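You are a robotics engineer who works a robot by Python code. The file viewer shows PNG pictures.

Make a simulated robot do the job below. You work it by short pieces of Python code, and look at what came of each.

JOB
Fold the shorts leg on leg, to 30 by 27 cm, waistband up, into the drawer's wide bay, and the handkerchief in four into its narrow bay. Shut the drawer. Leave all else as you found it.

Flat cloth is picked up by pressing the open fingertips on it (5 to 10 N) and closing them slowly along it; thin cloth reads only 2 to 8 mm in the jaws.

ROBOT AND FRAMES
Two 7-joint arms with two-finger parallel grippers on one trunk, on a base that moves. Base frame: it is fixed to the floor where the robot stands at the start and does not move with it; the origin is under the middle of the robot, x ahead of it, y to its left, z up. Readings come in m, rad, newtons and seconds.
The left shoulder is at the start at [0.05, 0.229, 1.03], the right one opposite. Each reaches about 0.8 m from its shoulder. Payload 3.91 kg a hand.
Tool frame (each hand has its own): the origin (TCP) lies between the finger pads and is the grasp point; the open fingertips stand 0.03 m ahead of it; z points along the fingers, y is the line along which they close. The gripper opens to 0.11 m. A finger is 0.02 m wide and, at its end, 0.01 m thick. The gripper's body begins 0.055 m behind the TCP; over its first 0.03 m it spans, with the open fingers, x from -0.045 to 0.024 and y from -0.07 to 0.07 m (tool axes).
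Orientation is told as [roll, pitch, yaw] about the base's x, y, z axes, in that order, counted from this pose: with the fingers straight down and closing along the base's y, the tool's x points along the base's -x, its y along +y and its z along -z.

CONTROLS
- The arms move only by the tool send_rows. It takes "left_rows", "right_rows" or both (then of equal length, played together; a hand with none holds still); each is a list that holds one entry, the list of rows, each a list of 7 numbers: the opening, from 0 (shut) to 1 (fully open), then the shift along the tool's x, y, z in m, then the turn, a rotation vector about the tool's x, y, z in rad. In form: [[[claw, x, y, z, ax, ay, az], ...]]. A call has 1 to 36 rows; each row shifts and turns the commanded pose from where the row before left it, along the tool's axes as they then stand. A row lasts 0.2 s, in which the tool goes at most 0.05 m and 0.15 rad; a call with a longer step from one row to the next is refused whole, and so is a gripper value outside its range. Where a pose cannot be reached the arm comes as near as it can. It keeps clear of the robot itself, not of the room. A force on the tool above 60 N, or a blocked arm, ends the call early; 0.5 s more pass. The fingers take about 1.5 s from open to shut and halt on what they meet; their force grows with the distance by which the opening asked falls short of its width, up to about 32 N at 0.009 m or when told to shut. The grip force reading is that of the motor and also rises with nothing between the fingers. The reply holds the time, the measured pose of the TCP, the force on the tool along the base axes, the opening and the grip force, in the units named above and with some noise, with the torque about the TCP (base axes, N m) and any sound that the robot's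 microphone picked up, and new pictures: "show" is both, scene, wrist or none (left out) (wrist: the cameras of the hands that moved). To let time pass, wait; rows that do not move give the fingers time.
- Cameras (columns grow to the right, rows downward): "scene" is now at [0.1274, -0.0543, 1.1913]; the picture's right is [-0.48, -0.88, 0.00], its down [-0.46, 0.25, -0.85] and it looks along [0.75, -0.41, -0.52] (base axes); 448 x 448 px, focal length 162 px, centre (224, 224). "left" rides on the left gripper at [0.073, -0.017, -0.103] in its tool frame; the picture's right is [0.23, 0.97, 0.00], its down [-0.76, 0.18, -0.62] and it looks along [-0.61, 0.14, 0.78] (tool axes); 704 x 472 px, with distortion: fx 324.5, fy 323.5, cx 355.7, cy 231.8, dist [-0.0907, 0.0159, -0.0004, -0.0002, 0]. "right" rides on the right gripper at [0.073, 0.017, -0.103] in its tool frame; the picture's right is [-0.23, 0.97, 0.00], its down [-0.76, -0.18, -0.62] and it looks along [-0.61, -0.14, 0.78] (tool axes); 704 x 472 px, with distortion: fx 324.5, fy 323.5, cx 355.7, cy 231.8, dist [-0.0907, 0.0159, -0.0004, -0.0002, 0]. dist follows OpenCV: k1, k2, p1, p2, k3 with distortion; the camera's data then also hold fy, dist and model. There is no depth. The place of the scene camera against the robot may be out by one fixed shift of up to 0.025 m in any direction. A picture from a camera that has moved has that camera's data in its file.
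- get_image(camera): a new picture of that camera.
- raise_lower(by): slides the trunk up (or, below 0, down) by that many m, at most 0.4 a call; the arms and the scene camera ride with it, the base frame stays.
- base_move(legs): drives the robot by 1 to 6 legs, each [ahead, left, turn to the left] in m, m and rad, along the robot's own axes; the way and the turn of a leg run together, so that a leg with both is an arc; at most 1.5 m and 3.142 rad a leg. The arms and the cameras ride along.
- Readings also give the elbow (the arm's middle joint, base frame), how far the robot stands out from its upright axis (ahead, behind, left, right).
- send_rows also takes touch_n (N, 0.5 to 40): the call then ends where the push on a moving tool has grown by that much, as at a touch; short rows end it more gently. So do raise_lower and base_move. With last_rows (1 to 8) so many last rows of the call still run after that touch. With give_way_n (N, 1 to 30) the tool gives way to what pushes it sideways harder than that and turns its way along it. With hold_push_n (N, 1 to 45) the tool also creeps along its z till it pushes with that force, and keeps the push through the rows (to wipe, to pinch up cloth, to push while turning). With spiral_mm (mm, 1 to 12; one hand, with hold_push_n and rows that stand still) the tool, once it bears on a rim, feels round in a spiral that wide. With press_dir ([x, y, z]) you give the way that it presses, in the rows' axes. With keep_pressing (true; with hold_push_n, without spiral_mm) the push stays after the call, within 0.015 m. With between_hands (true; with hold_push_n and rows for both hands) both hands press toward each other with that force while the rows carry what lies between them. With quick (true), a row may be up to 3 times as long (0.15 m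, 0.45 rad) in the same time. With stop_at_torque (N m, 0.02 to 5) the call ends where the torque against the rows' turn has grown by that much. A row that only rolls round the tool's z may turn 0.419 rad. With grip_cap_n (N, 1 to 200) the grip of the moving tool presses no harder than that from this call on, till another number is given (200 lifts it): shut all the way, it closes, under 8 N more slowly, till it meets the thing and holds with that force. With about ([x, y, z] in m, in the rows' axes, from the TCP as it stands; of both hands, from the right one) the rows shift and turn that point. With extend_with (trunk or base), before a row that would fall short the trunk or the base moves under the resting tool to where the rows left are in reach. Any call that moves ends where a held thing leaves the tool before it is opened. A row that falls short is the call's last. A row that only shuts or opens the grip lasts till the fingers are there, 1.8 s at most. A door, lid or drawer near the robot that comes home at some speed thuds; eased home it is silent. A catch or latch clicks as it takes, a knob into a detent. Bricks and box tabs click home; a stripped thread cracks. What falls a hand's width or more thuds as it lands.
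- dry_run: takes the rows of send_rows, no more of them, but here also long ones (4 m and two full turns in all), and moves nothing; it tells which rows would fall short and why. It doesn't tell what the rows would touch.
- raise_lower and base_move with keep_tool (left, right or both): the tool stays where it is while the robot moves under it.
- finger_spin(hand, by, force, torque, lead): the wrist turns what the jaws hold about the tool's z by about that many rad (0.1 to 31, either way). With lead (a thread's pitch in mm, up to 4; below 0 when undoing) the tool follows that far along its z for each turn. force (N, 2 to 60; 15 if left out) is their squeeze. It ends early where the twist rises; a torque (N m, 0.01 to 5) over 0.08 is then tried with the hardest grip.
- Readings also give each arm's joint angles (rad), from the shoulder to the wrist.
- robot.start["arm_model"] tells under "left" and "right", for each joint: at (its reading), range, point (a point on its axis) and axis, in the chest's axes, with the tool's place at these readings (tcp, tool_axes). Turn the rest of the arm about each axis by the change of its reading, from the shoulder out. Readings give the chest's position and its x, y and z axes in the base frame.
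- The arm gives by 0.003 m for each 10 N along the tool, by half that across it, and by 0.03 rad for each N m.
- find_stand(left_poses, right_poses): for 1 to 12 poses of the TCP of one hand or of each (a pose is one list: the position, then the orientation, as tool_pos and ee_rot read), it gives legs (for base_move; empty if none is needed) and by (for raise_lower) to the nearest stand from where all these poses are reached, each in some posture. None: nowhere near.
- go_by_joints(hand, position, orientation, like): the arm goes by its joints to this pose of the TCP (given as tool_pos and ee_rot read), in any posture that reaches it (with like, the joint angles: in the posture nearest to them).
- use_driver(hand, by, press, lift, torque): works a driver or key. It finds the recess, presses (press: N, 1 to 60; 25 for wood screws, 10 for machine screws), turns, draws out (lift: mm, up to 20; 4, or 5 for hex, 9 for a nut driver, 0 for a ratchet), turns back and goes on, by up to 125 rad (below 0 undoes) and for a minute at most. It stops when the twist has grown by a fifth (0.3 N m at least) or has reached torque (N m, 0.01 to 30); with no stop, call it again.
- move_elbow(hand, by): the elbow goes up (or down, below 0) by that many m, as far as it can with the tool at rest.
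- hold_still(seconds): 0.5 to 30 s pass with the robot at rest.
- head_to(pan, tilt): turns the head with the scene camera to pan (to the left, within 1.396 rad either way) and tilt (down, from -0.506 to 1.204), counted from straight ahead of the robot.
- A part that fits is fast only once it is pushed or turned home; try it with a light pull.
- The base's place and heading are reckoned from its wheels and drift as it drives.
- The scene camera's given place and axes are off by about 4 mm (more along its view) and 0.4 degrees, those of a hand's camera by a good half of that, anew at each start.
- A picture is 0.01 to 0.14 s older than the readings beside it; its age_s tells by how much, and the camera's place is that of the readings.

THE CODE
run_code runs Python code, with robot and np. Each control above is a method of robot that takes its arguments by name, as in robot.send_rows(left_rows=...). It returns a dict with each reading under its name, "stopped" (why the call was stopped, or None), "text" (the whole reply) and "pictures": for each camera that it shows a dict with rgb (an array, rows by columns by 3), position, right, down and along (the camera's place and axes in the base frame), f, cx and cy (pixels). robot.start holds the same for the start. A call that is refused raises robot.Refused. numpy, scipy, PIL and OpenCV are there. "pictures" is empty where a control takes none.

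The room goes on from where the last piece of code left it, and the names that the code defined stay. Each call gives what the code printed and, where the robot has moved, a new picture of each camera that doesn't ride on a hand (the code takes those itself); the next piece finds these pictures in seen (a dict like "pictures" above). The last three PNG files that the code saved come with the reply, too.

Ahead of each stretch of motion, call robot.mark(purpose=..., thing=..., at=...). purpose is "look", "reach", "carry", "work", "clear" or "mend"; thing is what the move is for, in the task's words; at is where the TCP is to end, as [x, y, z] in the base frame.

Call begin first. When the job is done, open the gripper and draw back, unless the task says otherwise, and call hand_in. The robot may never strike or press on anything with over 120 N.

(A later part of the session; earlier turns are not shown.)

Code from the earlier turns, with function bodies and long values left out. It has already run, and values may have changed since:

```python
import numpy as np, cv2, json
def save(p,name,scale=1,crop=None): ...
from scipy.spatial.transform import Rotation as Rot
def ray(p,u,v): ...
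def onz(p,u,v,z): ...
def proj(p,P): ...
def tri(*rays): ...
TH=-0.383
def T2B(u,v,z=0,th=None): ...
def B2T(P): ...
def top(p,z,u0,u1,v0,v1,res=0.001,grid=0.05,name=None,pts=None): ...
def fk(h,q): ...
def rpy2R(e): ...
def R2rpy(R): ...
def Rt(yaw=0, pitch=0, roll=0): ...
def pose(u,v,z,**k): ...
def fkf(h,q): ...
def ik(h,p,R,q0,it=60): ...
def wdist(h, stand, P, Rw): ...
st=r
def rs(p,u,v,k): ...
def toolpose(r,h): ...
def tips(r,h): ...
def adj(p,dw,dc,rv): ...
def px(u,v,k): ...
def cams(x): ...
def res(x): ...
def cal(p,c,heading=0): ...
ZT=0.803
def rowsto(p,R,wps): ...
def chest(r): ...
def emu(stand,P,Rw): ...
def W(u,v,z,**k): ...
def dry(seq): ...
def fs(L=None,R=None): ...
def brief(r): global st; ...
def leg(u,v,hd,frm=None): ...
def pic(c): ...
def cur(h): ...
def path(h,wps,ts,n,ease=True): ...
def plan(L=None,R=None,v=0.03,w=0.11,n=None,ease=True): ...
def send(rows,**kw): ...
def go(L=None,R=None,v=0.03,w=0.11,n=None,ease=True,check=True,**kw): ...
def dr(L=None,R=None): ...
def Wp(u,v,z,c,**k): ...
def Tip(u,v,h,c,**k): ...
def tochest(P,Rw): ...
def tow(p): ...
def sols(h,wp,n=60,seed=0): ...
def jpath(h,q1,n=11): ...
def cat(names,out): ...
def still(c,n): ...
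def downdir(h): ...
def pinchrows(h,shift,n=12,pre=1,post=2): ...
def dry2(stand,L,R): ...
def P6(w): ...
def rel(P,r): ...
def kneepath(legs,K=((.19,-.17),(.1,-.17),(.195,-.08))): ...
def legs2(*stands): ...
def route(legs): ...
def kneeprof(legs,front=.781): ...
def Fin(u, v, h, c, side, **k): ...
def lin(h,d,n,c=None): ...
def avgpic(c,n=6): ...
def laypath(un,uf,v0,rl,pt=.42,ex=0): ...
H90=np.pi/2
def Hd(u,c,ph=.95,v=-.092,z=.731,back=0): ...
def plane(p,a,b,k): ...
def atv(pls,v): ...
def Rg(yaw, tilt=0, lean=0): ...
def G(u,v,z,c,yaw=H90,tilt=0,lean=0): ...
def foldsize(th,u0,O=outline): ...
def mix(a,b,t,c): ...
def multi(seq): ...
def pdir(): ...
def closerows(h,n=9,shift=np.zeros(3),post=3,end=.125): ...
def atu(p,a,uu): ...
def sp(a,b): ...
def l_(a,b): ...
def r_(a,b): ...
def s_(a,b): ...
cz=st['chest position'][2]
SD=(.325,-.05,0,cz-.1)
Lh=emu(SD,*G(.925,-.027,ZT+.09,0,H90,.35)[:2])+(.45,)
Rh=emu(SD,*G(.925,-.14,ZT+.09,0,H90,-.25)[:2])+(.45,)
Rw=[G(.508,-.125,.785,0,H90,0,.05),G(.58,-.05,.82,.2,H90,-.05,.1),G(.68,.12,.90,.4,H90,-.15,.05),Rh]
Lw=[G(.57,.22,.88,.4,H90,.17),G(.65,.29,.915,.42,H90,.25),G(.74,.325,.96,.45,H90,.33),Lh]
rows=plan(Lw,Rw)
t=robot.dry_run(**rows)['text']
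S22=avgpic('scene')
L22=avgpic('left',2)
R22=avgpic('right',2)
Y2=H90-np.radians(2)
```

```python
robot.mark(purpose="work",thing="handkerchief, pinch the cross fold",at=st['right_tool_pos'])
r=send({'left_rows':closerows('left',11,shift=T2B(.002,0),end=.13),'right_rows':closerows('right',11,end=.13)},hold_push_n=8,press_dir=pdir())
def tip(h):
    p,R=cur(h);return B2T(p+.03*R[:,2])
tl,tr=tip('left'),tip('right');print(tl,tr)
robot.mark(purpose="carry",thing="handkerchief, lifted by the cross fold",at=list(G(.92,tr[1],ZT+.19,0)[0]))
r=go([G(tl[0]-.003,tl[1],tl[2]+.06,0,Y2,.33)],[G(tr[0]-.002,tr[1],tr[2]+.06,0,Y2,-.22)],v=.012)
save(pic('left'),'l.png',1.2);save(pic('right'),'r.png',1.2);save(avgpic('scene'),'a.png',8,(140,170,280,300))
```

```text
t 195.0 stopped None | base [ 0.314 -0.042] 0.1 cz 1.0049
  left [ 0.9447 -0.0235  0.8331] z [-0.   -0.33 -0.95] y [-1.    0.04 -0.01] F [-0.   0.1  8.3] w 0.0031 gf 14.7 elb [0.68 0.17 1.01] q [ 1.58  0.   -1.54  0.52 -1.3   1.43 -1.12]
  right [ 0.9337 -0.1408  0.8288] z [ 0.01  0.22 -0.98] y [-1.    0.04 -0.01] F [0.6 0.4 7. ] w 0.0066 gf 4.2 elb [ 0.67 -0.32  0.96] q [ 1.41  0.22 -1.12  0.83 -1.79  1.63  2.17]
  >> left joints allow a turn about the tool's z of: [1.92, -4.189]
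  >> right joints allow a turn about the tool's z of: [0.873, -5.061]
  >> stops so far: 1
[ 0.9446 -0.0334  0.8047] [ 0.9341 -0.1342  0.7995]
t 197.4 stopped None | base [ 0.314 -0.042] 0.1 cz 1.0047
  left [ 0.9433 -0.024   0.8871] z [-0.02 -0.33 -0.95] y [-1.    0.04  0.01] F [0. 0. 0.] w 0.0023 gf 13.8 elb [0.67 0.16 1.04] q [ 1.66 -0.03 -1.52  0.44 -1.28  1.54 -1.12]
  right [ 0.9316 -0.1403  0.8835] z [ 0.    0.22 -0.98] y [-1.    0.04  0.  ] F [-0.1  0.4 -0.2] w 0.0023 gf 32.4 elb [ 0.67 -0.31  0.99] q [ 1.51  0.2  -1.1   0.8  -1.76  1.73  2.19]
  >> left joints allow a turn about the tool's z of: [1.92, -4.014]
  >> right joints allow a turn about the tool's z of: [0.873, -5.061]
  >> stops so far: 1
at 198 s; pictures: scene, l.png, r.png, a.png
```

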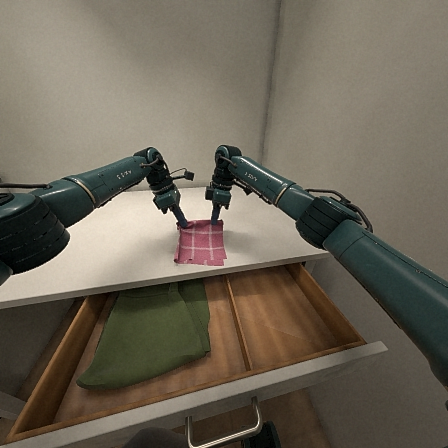

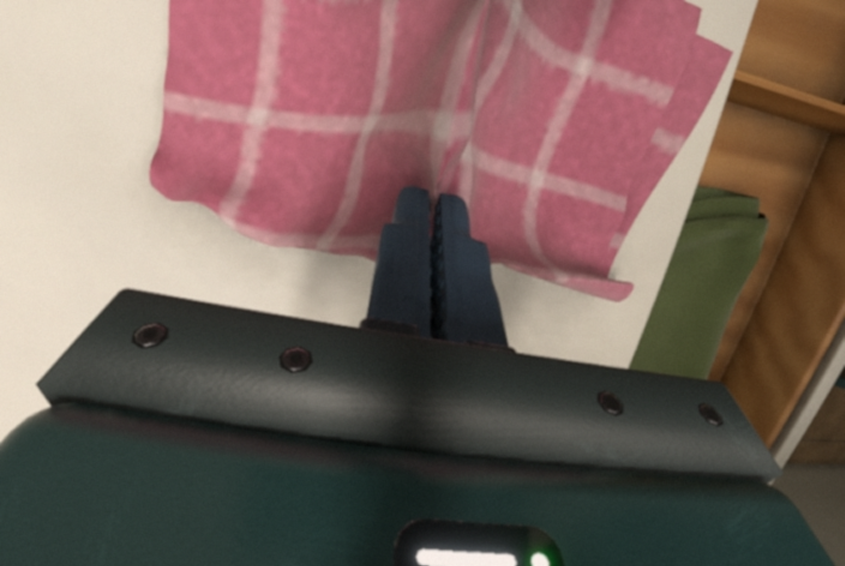

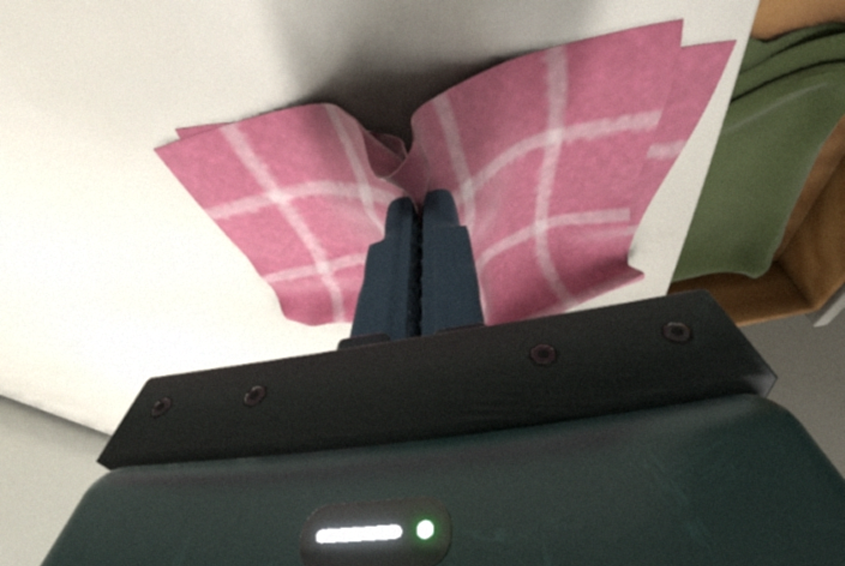

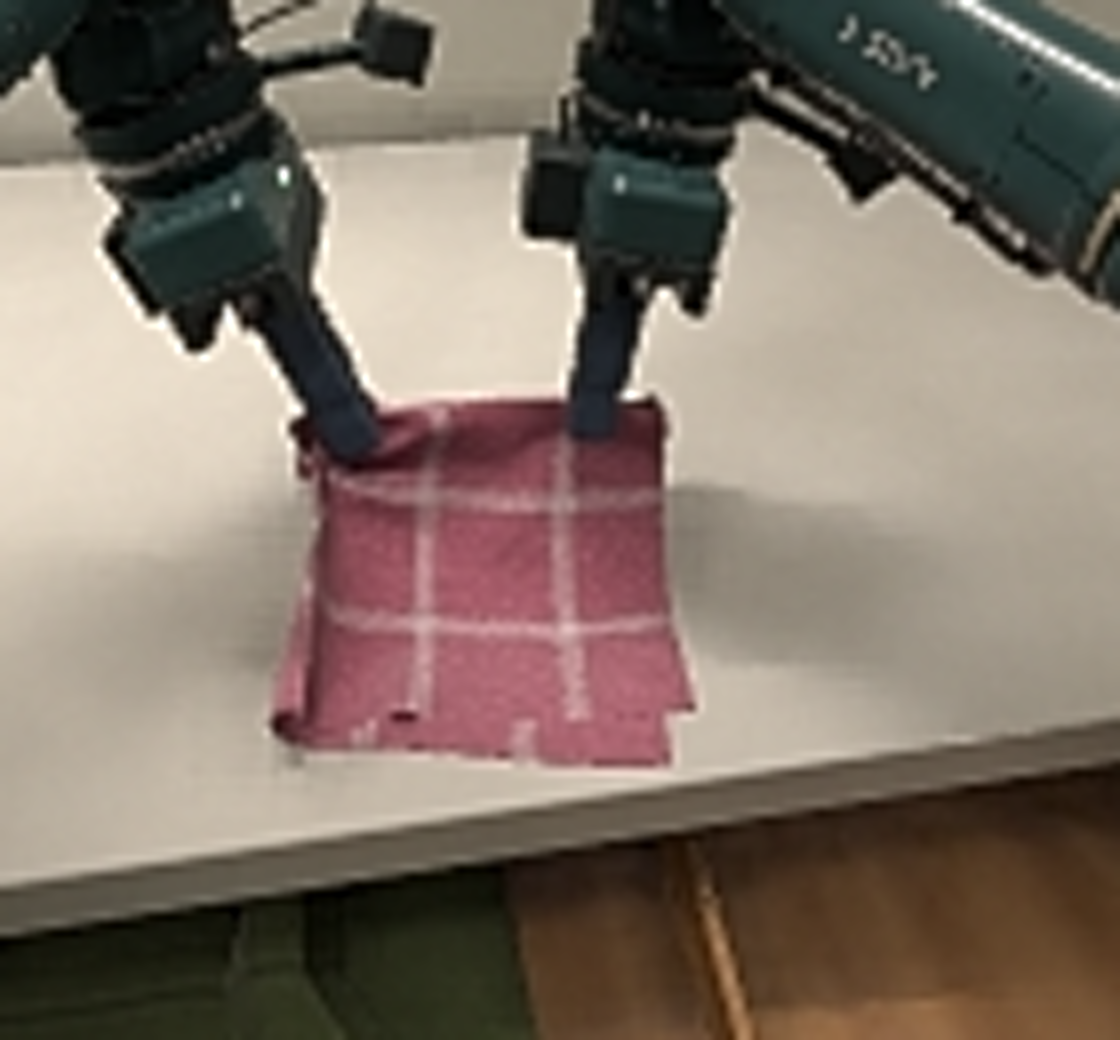

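```python
r=go([G(.932,tl[1],ZT+.13,0,Y2,.32),G(.905,tl[1],ZT+.19,0,H90,.3)],[G(.925,tr[1],ZT+.125,0,Y2,-.21),G(.905,tr[1]-.001,ZT+.185,0,H90,-.2)],v=.016)
L23=pic('left');R23=pic('right');S23=avgpic('scene');save(L23,'l.png',1.2);save(R23,'r.png',1.2);save(S23,'a.png',8,(140,150,280,280))
```

```text
t 200.1 stopped None | base [ 0.314 -0.042] 0.1 cz 1.0053
  left [ 0.9055 -0.025   1.0217] z [ 0.   -0.29 -0.96] y [-1.  0. -0.] F [ 0.1 -0.6 -0.1] w 0.0023 gf 13.3 elb [0.66 0.17 1.1 ] q [ 1.89  0.02 -1.46  0.58 -1.24  1.72 -0.92]
  right [ 0.9056 -0.1413  1.0166] z [-0.01  0.2  -0.98] y [-1.   -0.01  0.  ] F [-0.1  0.6 -0.1] w 0.0023 gf 32.0 elb [ 0.67 -0.3   1.07] q [ 1.76  0.16 -1.11  0.73 -1.64  1.93  2.19]
  >> left joints allow a turn about the tool's z of: [2.094, -4.014]
  >> right joints allow a turn about the tool's z of: [0.698, -5.061]
  >> stops so far: 1
at 200 s; pictures: scene, l.png, r.png, a.png
```

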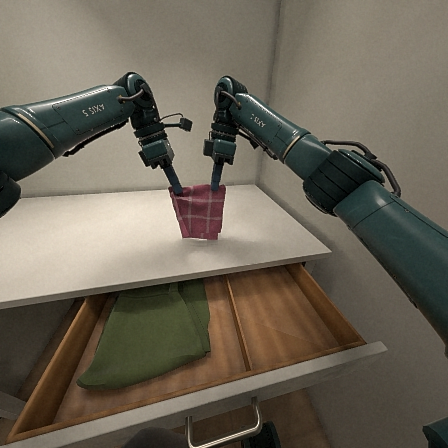

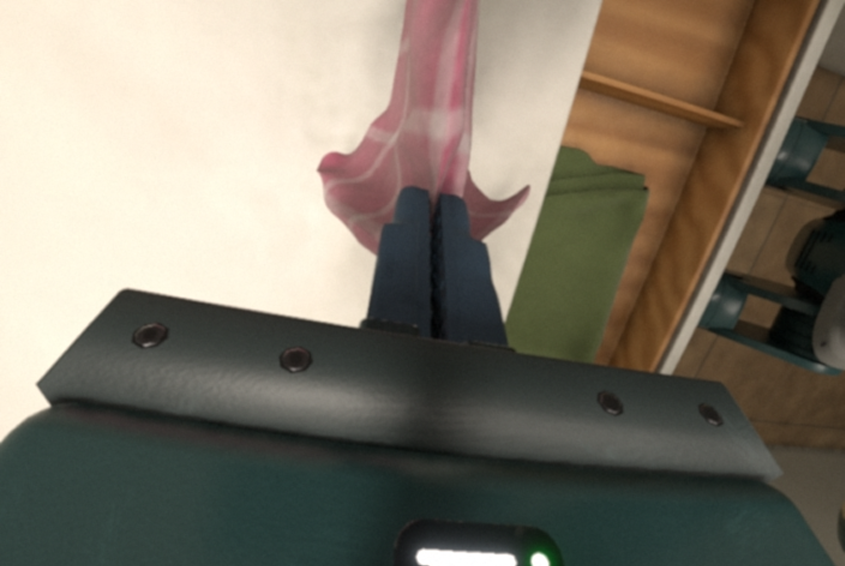

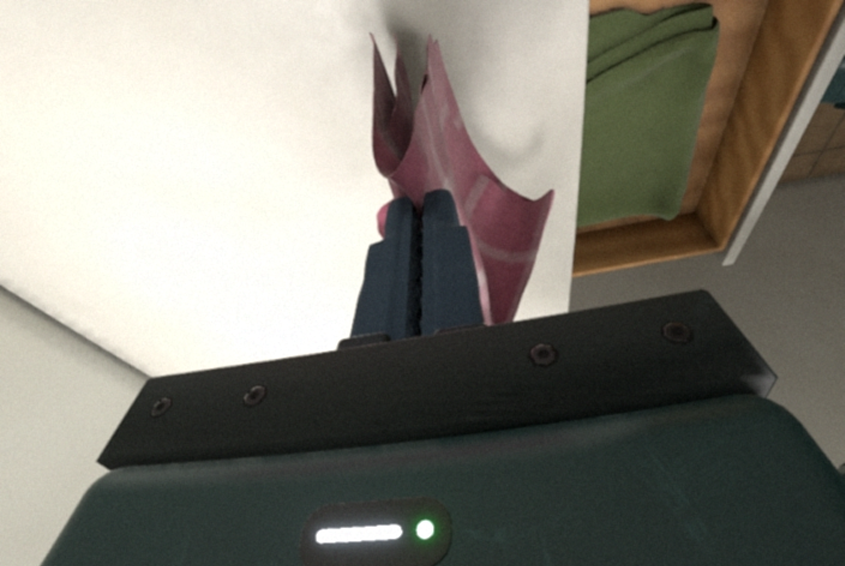

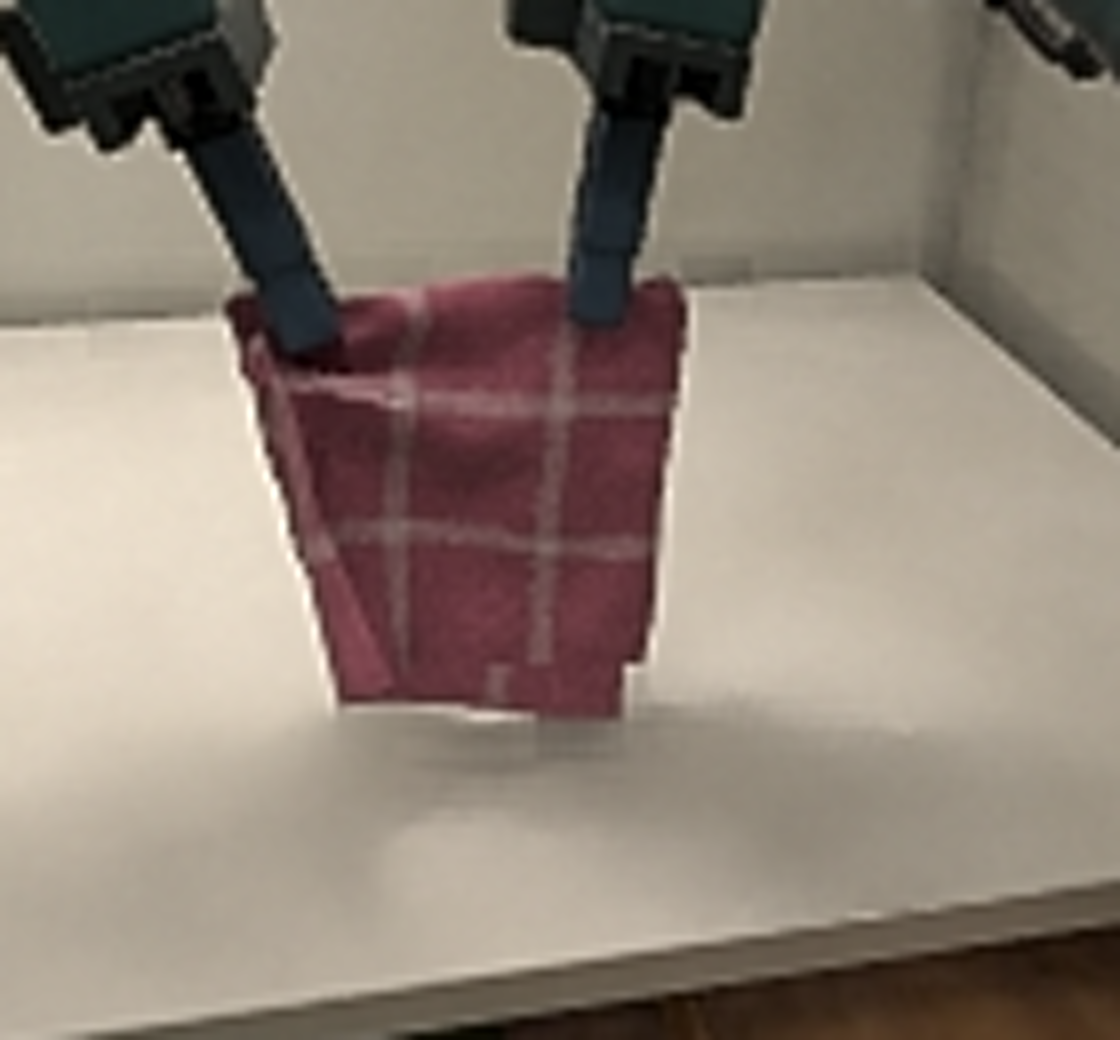

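```python
def s_(a,b): return ray(S23,140+a/8-.44,150+b/8-.44)
for nm,a,c,b in(('near inner corner',(622,715),R23,(430,38)),('near outer corner',(645,660),R23,(437,42)),('curl tip',(392,690),R23,(553,190)),('curl tip L',(392,690),L23,(528,186))):
    X_,e=tri(s_(*a),rs(c,*b,1.2));print(nm,B2T(X_),np.round(e,3))
print('far left corner',B2T(tri(rs(L23,320,168,1.2),rs(R23,380,212,1.2))[0]))
for nm,a,z in(('narrow: divider top front',(247.5,370),.738),('right wall foot front',(331,348),.688),('right wall foot back',(283,266),.688),('front wall top',(300,357.5),.765),('divider foot',(240,350),.688)):
    print(nm,B2T(onz(S23,*a,z)))
cz=st['chest position'][2]
SE=(.27,.09,-28,cz)
Q=[(.745,-.172,.96,0),(.748,-.172,.885,0),(.762,-.174,.856,0),(.752,-.205,.836,0),(.735,-.235,.825,.03),(.675,-.24,.768,.05),(.625,-.24,.725,.03),(.612,-.24,.718,0)]
Lq=[G(u,v,z+.003,0,H90,.27,ln) for u,v,z,ln in Q];Rq=[G(u,v-.101,z-.002,0,H90,-.2,ln) for u,v,z,ln in Q]
print(dry2(SE,Lq,Rq))
save(S23,'a.png',4,(180,240,448,448))
```

```text
near inner corner [ 0.8886 -0.1404  0.8224] [0.003 0.003]
near outer corner [ 0.884  -0.1484  0.8535] [0.002 0.002]
curl tip [ 0.8241 -0.0487  0.8944] [0.001 0.001]
curl tip L [ 0.8323 -0.0477  0.8899] [0.001 0.001]
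far left corner [ 0.9666 -0.025   0.8459]
narrow: divider top front [ 0.5605 -0.1416  0.738 ]
right wall foot front [ 0.5727 -0.3655  0.688 ]
right wall foot back [ 0.8454 -0.3864  0.688 ]
front wall top [ 0.5508 -0.2448  0.765 ]
divider foot [ 0.6135 -0.1444  0.688 ]
every row is in reach
at 202 s; pictures: scene, a.png
```

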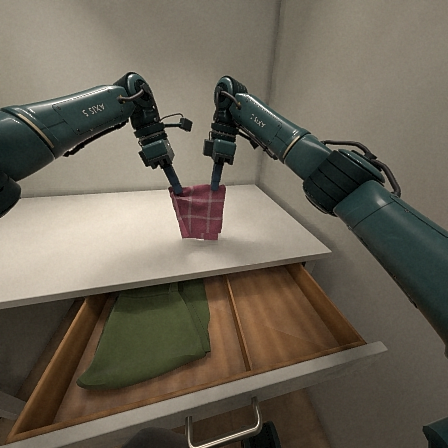

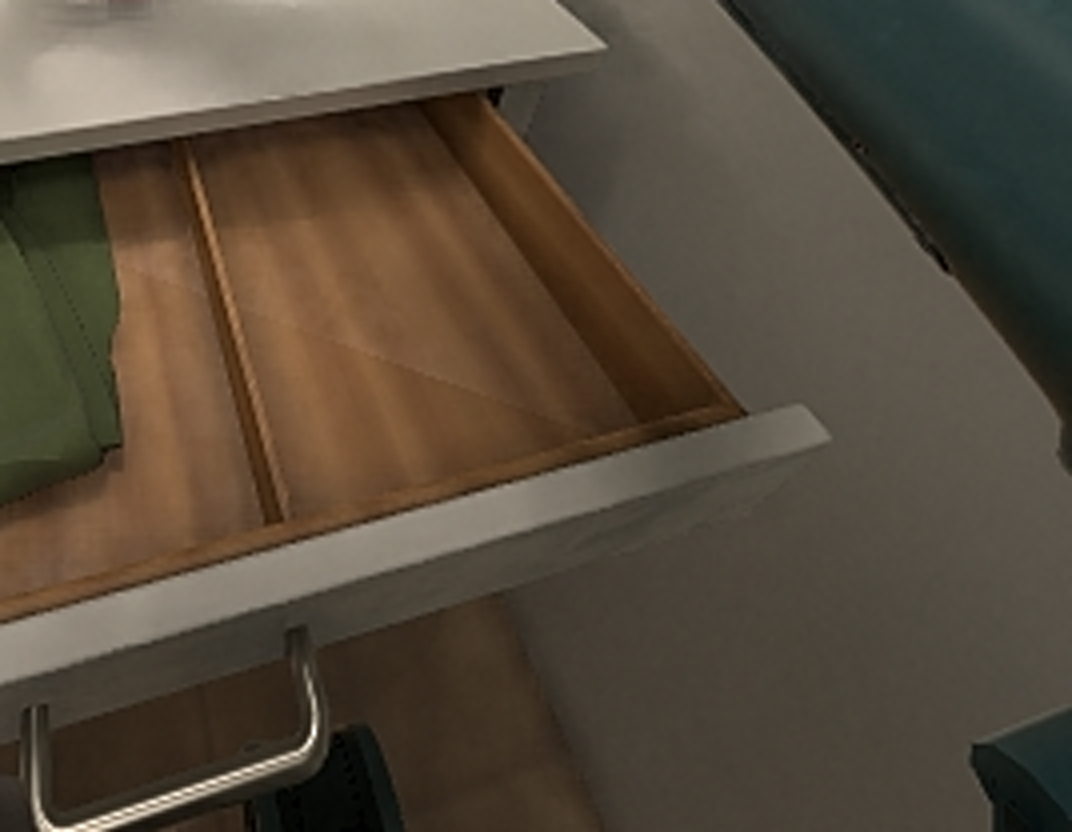

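```python
import inspect
print(SE)
print(Q)
print(tip('left'),tip('right'))
print(st['text'])
```

```text
(0.27, 0.09, -28, 1.0053)
[(0.745, -0.172, 0.96, 0), (0.748, -0.172, 0.885, 0), (0.762, -0.174, 0.856, 0), (0.752, -0.205, 0.836, 0), (0.735, -0.235, 0.825, 0.03), (0.675, -0.24, 0.768, 0.05), (0.625, -0.24, 0.725, 0.03), (0.612, -0.24, 0.718, 0)]
[ 0.9056 -0.0338  0.993 ] [ 0.9054 -0.1354  0.9872]
t: 200.1
left_tool_pos: [0.8305, -0.3616, 1.0217]
left_ee_rot: [-0.004, 0.297, 1.185]
left_contact_force: [-0.1, -0.6, -0.1]
left_torque: [-0.01, 0.02, -0.01]
left_gripper_width: 0.0023
left_finger_force: 13.3
left_joint angles: [1.892, 0.019, -1.464, 0.581, -1.236, 1.723, -0.92]
left_elbow: [0.6761, -0.086, 1.1049]
right_tool_pos: [0.7872, -0.4695, 1.0166]
right_ee_rot: [0.005, -0.199, 1.192]
right_contact_force: [0.1, 0.6, -0.1]
right_torque: [-0.01, -0.03, -0.03]
right_gripper_width: 0.0023
right_finger_force: 32.0
right_joint angles: [1.761, 0.162, -1.108, 0.73, -1.639, 1.932, 2.19]
right_elbow: [0.5051, -0.5311, 1.0729]
left joints allow a turn about the tool's z of: [2.094, -4.014]
right joints allow a turn about the tool's z of: [0.698, -5.061]
trunk travel left (down, up): [-0.225, 0.278]
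robot x, y, heading: [0.276, -0.1564, -0.382]
stands out: [0.65, 0.3, 0.3, 0.34]
chest position: [0.2763, -0.1569, 1.0053]
chest axes: [[0.9272, -0.3746, -0.0001], [0.3746, 0.9272, 0.0], [0.0001, 0.0, 1.0]]
head pan, tilt: [-0.202, 0.55]
stops so far: 1
at 202 s; pictures: none, as the robot has not moved
```

```python
ps=pic('scene');pl=pic('left');pr=pic('right')
save(ps,'s.png',2);save(pl,'l.png');save(pr,'r.png')
print(dry2(SE,Lq,Rq))
print([ (B2T(w[0]+.03*w[1][:,2]).round(3),w[2]) for w in Lq])
print([ (B2T(w[0]+.03*w[1][:,2]).round(3),w[2]) for w in Rq])
print([ (Rot.from_euler('z',-TH).as_matrix()@w[1])[:,2].round(2) for w in Lq])
print([ (Rot.from_euler('z',-TH).as_matrix()@w[1])[:,2].round(2) for w in Rq])
print(legs2((.27,.09,-28)))
```

```text
every row is in reach
[(array([ 0.745, -0.172,  0.963]), 0), (array([ 0.748, -0.172,  0.888]), 0), (array([ 0.762, -0.174,  0.859]), 0), (array([ 0.752, -0.205,  0.839]), 0), (array([ 0.735, -0.235,  0.828]), 0), (array([ 0.675, -0.24 ,  0.771]), 0), (array([ 0.625, -0.24 ,  0.728]), 0), (array([ 0.612, -0.24 ,  0.721]), 0)]
[(array([ 0.745, -0.273,  0.958]), 0), (array([ 0.748, -0.273,  0.883]), 0), (array([ 0.762, -0.275,  0.854]), 0), (array([ 0.752, -0.306,  0.834]), 0), (array([ 0.735, -0.336,  0.823]), 0), (array([ 0.675, -0.341,  0.766]), 0), (array([ 0.625, -0.341,  0.723]), 0), (array([ 0.612, -0.341,  0.716]), 0)]
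[array([ 0.  , -0.27, -0.96]), array([ 0.  , -0.27, -0.96]), array([ 0.  , -0.27, -0.96]), array([ 0.  , -0.27, -0.96]), array([ 0.03, -0.27, -0.96]), array([ 0.05, -0.27, -0.96]), array([ 0.03, -0.27, -0.96]), array([ 0.  , -0.27, -0.96])]
[array([-0.  ,  0.2 , -0.98]), array([-0.  ,  0.2 , -0.98]), array([-0.  ,  0.2 , -0.98]), array([-0.  ,  0.2 , -0.98]), array([ 0.03,  0.2 , -0.98]), array([ 0.05,  0.2 , -0.98]), array([ 0.03,  0.2 , -0.98]), array([-0.  ,  0.2 , -0.98])]
[[-0.07574187509389689, 0.11847128486677207, -0.4896921905584123]]
at 202 s; pictures: scene, s.png, l.png, r.png
```

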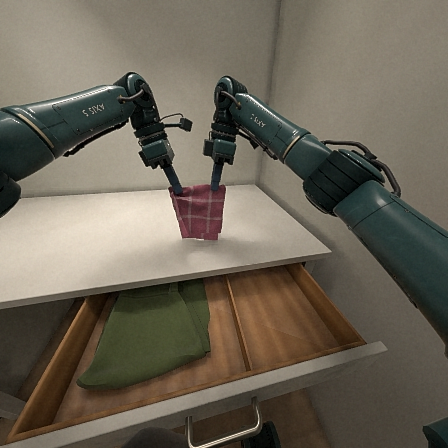

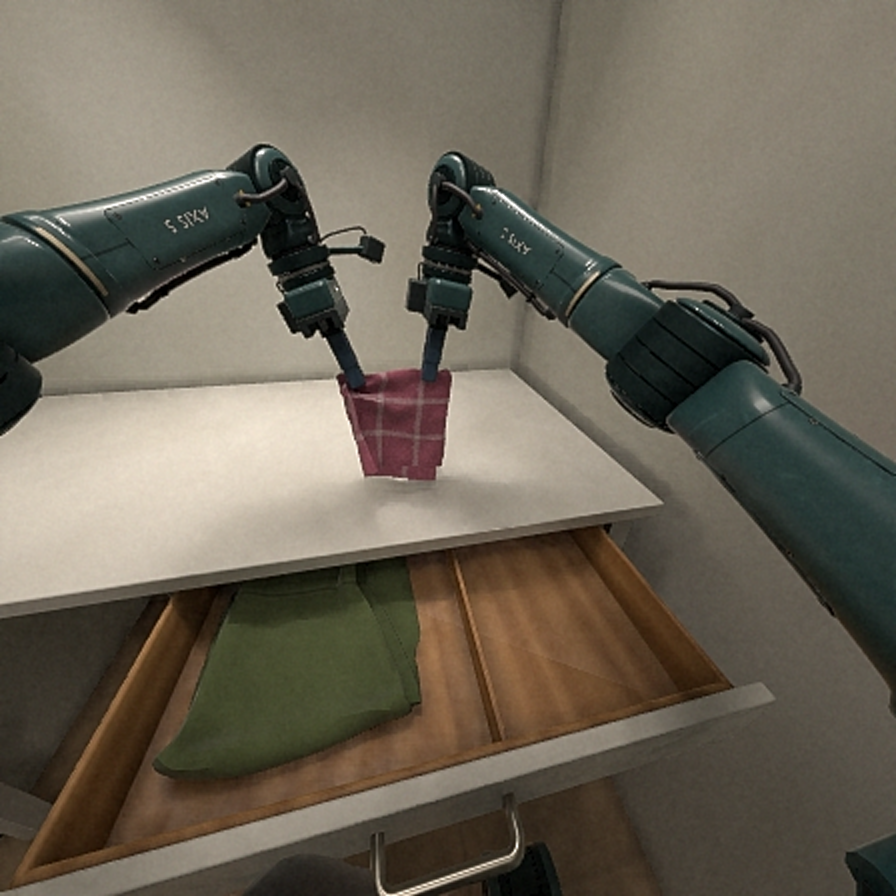

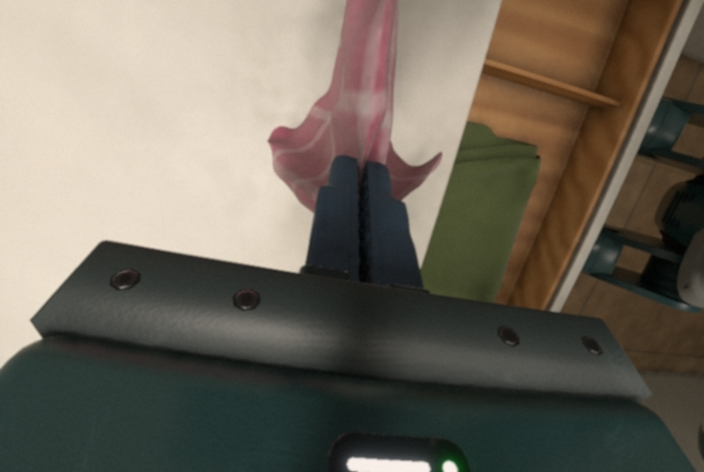

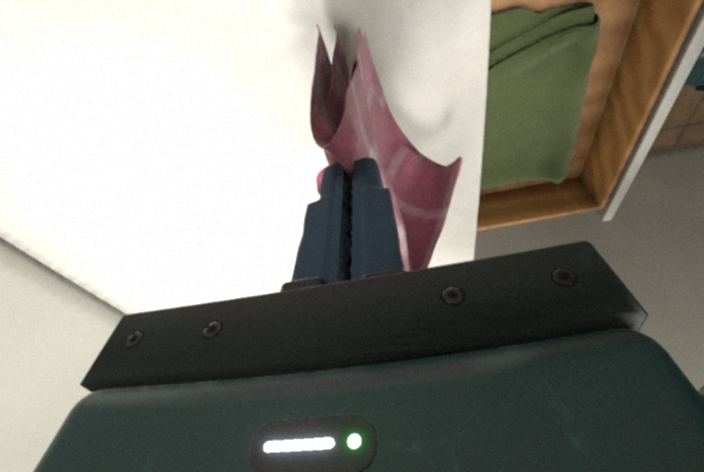

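```python
robot.mark(purpose='carry',thing='handkerchief',at=[float(x) for x in T2B(.612,-.29,.75)])
r=robot.base_move(legs=legs2((.27,.09,-28)));brief(r)
print(tip('left'),tip('right'))
ps=pic('scene');pl=pic('left');pr=pic('right')
save(ps,'s.png',2);save(pl,'l.png');save(pr,'r.png')
print(dr(Lq,Rq))
```

```text
t 203.6 stopped None | base [0.273 0.086] -28.6 cz 1.0055
  left [ 0.8003 -0.1779  1.0218] z [-0.14 -0.26 -0.96] y [-0.88  0.47 -0.  ] F [-0.5 -0.5  0.2] w 0.0023 gf 13.1 elb [0.68 0.11 1.11] q [ 1.89  0.03 -1.46  0.59 -1.24  1.72 -0.9 ]
  right [ 0.7455 -0.2806  1.0165] z [ 0.09  0.18 -0.98] y [-0.88  0.47  0.  ] F [-0.2  0.7 -0.2] w 0.0023 gf 32.3 elb [ 0.46 -0.31  1.07] q [ 1.76  0.16 -1.11  0.73 -1.64  1.93  2.19]
  >> stops so far: 1
[ 0.7962 -0.1857  0.9931] [ 0.7481 -0.2753  0.9871]
every row is in reach
at 205 s; pictures: scene, s.png, l.png, r.png
```

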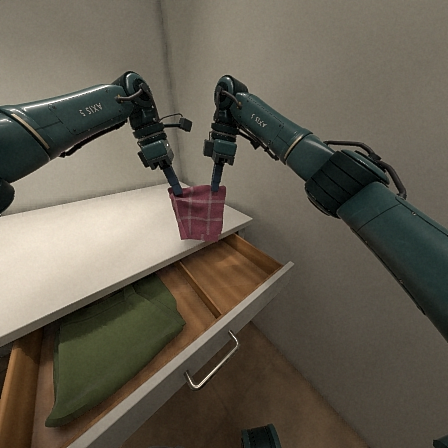

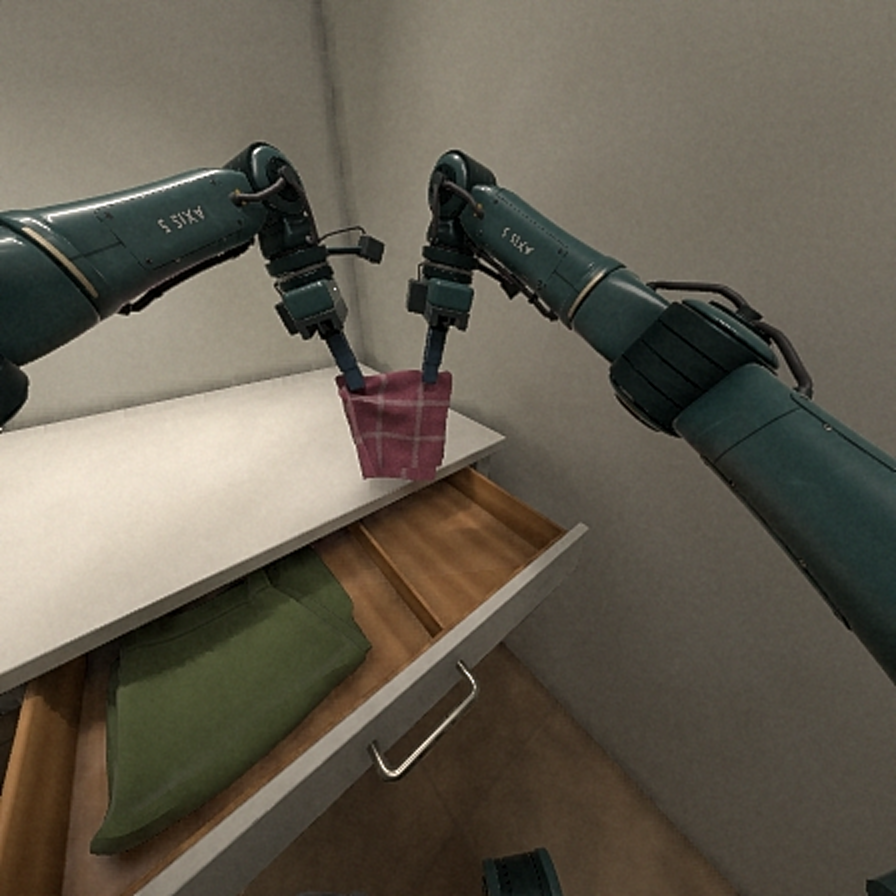

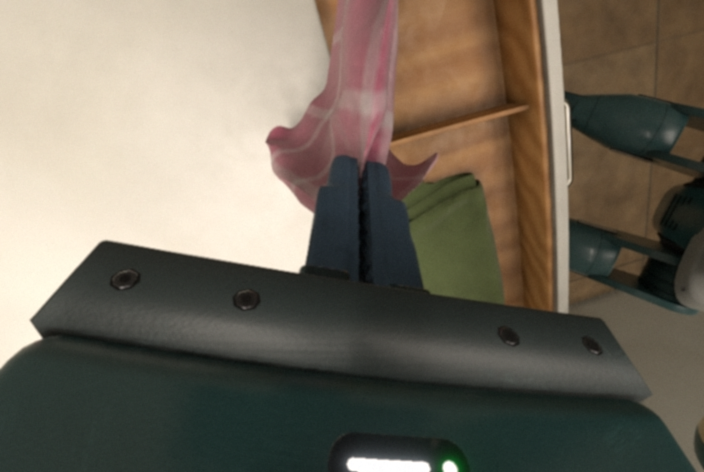

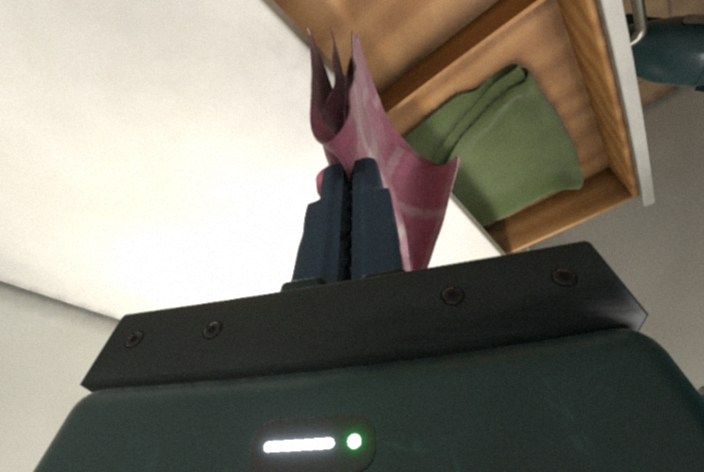

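```python
def LR(Qs):
    L=[G(u,v,z+.003,0.,tilt=.27,lean=ln) for u,v,z,ln in Qs]
    R=[G(u,v-.101,z-.002,0.,tilt=-.2,lean=ln) for u,v,z,ln in Qs]
    return L,R
Q1=[(.728,-.18,.965,0),(.72,-.174,.89,0),(.745,-.174,.864,0),(.76,-.18,.85,0),(.752,-.205,.834,0),(.735,-.232,.822,.03)]
L1,R1=LR(Q1)
r=go(L1,R1,v=.018,w=.07)
print(tip('left'),tip('right'))
ps=pic('scene');pl=pic('left');pr=pic('right')
save(ps,'s.png',4,(130,160,330,360));save(pl,'l.png');save(pr,'r.png')
```

```text
t 209.3 stopped None | base [0.273 0.086] -28.6 cz 1.006
  left [ 0.7336 -0.2243  0.8534] z [ 0.03 -0.27 -0.96] y [-1.   -0.   -0.03] F [-0.1 -3.4  0.6] w 0.0023 gf 13.3 elb [0.7  0.13 1.04] q [ 1.68  0.1  -1.65  1.16 -1.47  1.28 -0.02]
  right [ 0.7336 -0.338   0.8487] z [ 0.03  0.2  -0.98] y [-1.    0.   -0.03] F [-0.4  3.2 -0.6] w 0.0023 gf 31.9 elb [ 0.43 -0.36  1.  ] q [ 1.54  0.34 -1.37  0.84 -1.52  1.66  1.59]
  >> left joints allow a turn about the tool's z of: [2.967, -2.967]
  >> right joints allow a turn about the tool's z of: [1.396, -4.538]
  >> stops so far: 1
[ 0.7345 -0.2325  0.8245] [ 0.7345 -0.332   0.8193]
at 209 s; pictures: scene, s.png, l.png, r.png
```

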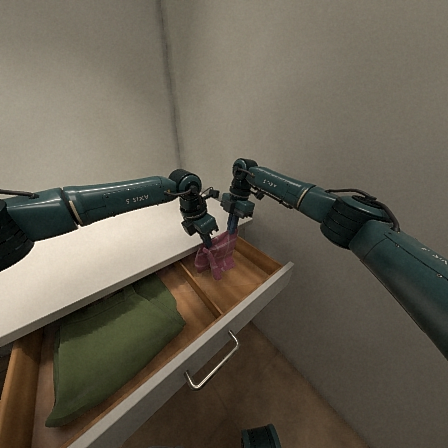

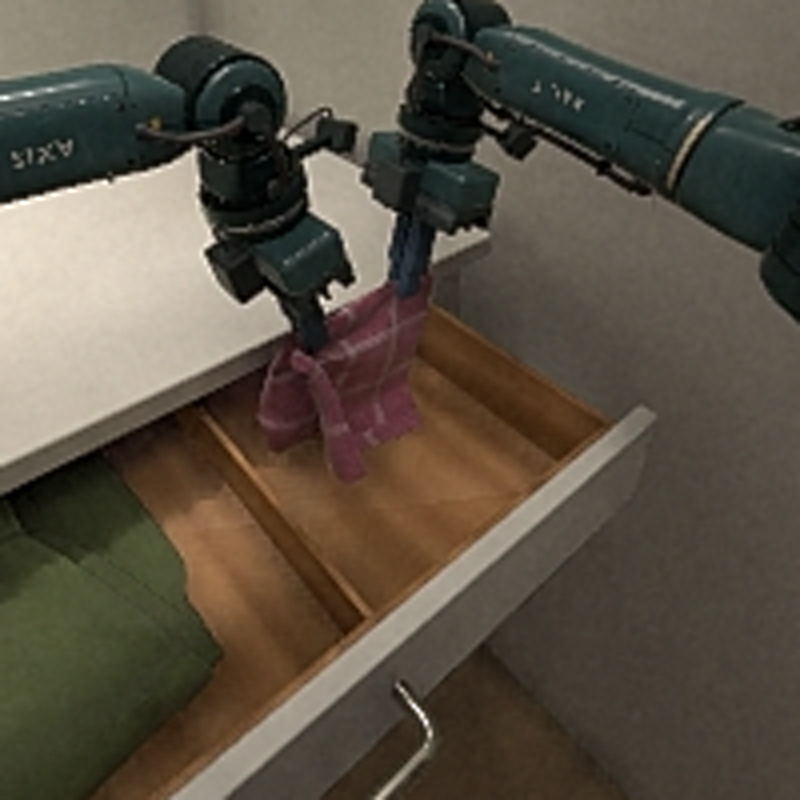

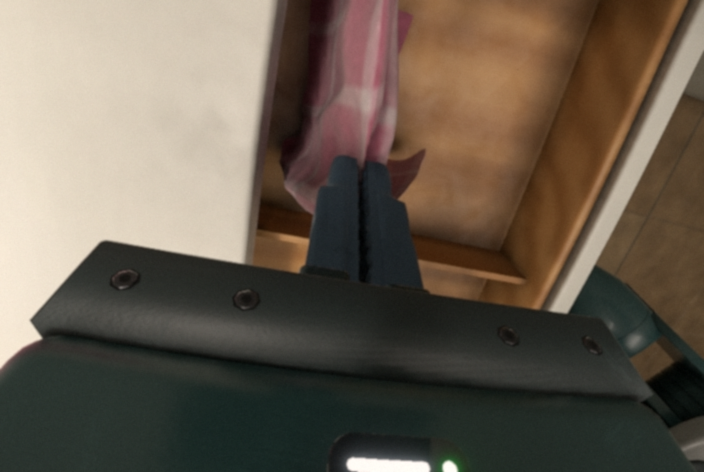

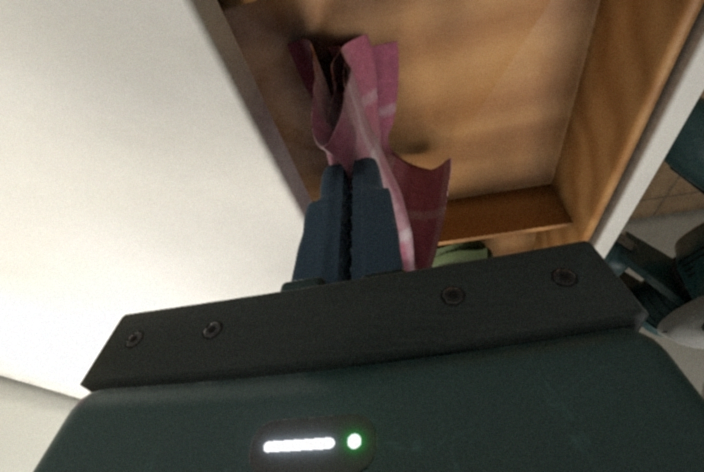

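```python
pr=avgpic('right',4);pl=avgpic('left',4);ps=avgpic('scene',6)
def gam(im,g=.7): return (255*(im/255.)**g).astype('u1')
save(gam(pr['rgb']),'r.png',3.2,(240,0,520,290));save(gam(pl['rgb']),'l.png',3.2,(230,0,510,290));save(gam(ps['rgb']),'s.png',9,(175,215,275,305))
for nm,pt in dict(nearhem=(398,44),nearhem2=(366,36),farhem=(290,44),curl=(450,160),curlbase=(388,152)).items():
    print(nm,[B2T(onz(pr,pt,z)).round(3) for z in(.69,.72)])
```

```text
Traceback (most recent call last):
  File "code100", line 6, in <module>
    print(nm,[B2T(onz(pr,pt,z)).round(3) for z in(.69,.72)])
                  ~~~^^^^^^^^^
TypeError: onz() missing 1 required positional argument: 'z'
at 210 s; pictures: r.png, l.png, s.png
```

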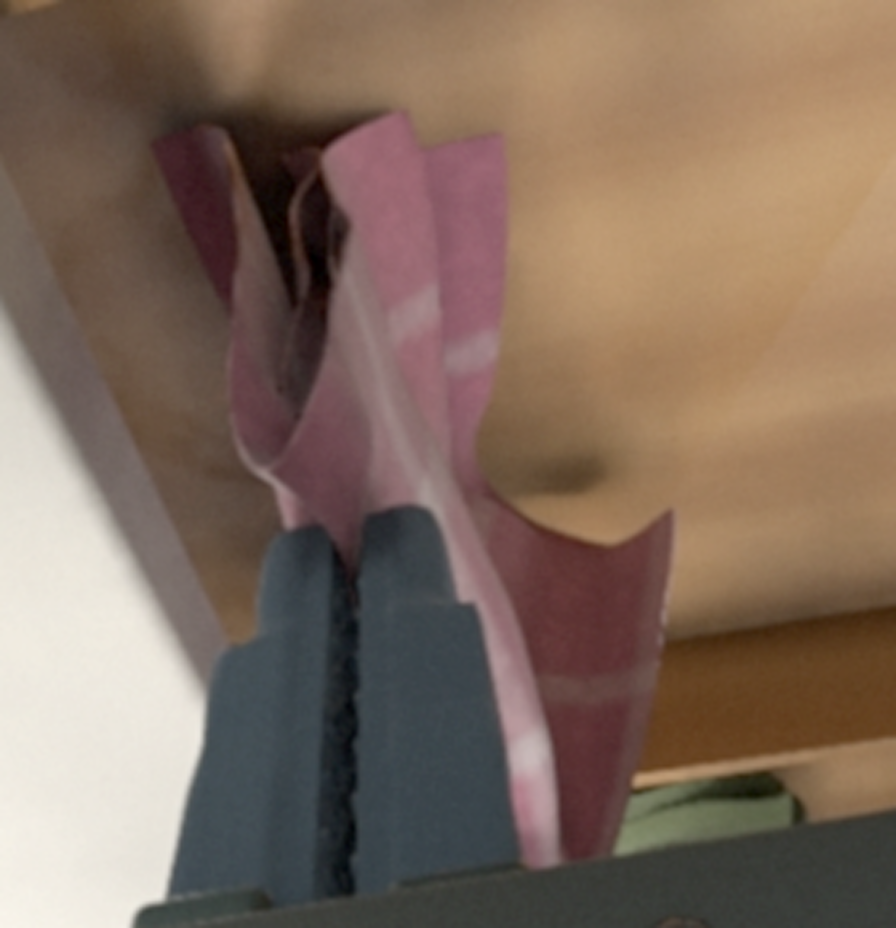

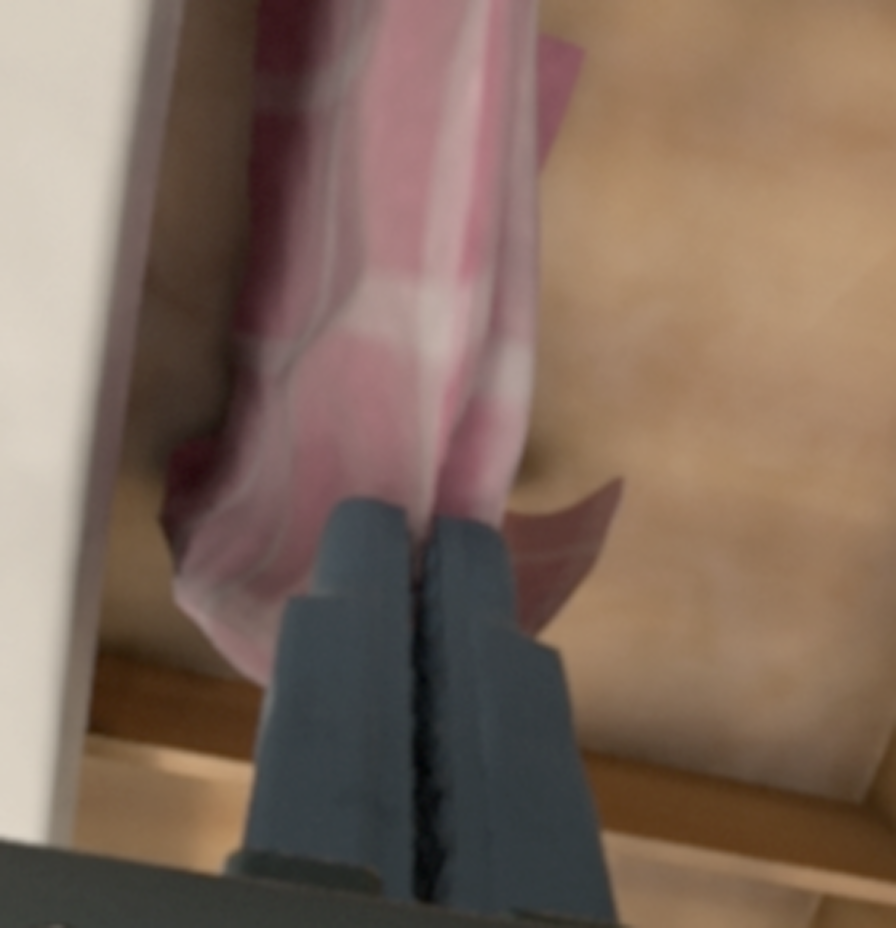

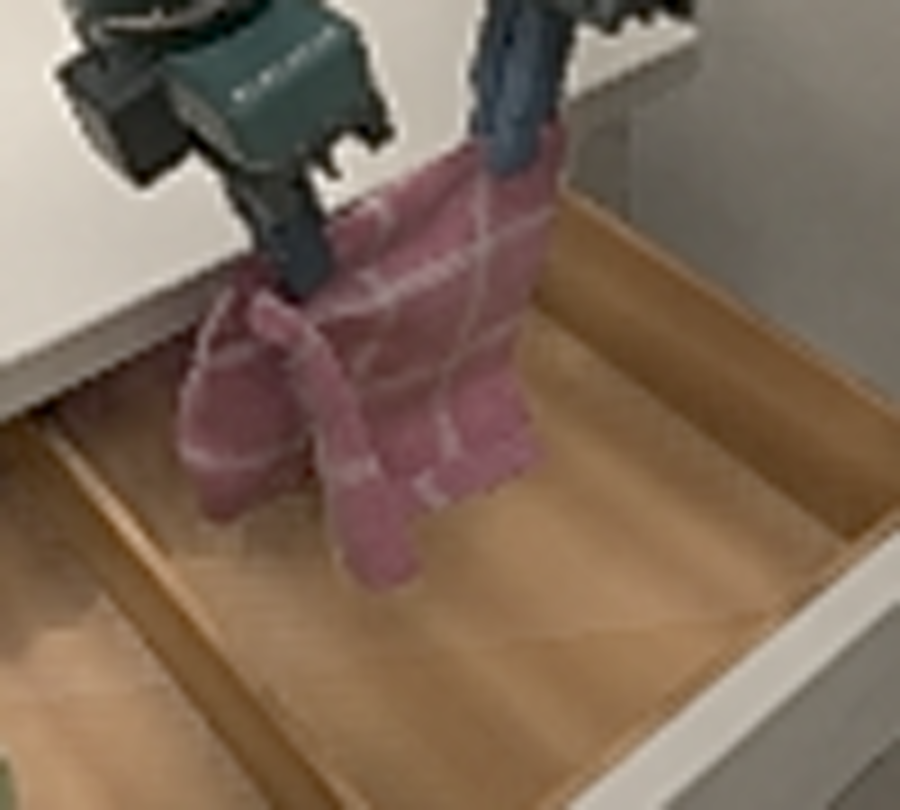

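```python
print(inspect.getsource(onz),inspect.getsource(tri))
def LR2(Qs,sp=.0985):
    L=[];R=[]
    for u,v,z,ln,ph in Qs:
        L.append(G(u,v,z,0.,tilt=.28+ph,lean=ln))
        dv,dz=-sp,-.005
        R.append(G(u,v+dv*np.cos(ph)+dz*np.sin(ph),z-dv*np.sin(ph)+dz*np.cos(ph),0.,tilt=-.21+ph,lean=ln))
    return L,R
Q2=[(.74,-.215,.862,0,.08),(.755,-.178,.868,0,.26)]
L2,R2=LR2(Q2)
print(dr(L2,R2))
Q3=[(.738,-.19,.846,0,.24),(.705,-.215,.812,.03,.17),(.655,-.235,.765,.05,.07),(.612,-.24,.727,.03,0),(.598,-.24,.718,0,0)]
L3,R3=LR2(Q3)
print(dr(L2+L3,R2+R3))
```

```text
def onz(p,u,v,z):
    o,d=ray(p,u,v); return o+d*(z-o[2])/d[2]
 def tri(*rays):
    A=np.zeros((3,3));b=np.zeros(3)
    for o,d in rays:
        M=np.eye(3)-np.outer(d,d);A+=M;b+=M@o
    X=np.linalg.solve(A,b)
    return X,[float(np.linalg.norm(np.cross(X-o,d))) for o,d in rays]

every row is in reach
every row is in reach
at 210 s; pictures: scene
```

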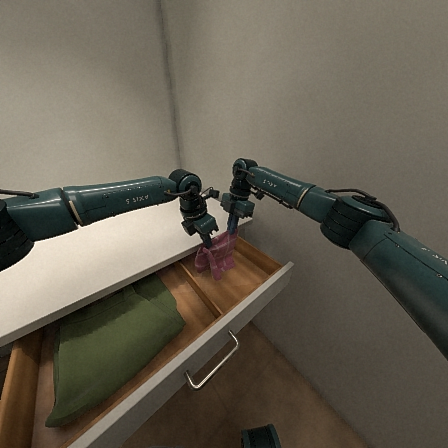

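```python
X,e=tri(ray(pr,450,160),ray(pl,425,150));print('curl corner before',B2T(X).round(3),np.round(e,4))
robot.mark(purpose='mend',thing='handkerchief',at=[float(x) for x in L2[-1][0]])
r=go(L2,R2,v=.015,w=.05)
print(tip('left'),tip('right'))
pr=avgpic('right',4);pl=avgpic('left',4);ps=avgpic('scene',6)
save(gam(pr['rgb']),'r.png',2.4,(200,0,580,330));save(gam(pl['rgb']),'l.png',2.4,(200,0,580,330));save(gam(ps['rgb']),'s.png',8,(160,195,280,305))
```

```text
curl corner before [ 0.671 -0.246  0.72 ] [0.0056 0.0056]
t 211.5 stopped None | base [0.273 0.086] -28.6 cz 1.006
  left [ 0.7557 -0.1623  0.8947] z [-0.   -0.51 -0.86] y [-1. -0.  0.] F [-0.3 -2.1  0.7] w 0.0023 gf 13.2 elb [0.73 0.23 1.03] q [ 1.67  0.46 -1.54  1.52 -1.48  1.11 -0.01]
  right [ 0.7551 -0.2729  0.9189] z [-0.   -0.05 -1.  ] y [-1.  0.  0.] F [-0.1  1.6 -0.9] w 0.0023 gf 32.3 elb [ 0.46 -0.31  1.05] q [ 1.71  0.15 -1.45  0.86 -1.61  1.78  1.78]
  >> left joints allow a turn about the tool's z of: [2.967, -2.967]
  >> right joints allow a turn about the tool's z of: [1.222, -4.712]
  >> stops so far: 1
[ 0.7556 -0.1776  0.8689] [ 0.755  -0.2744  0.8889]
at 212 s; pictures: scene, r.png, l.png, s.png
```

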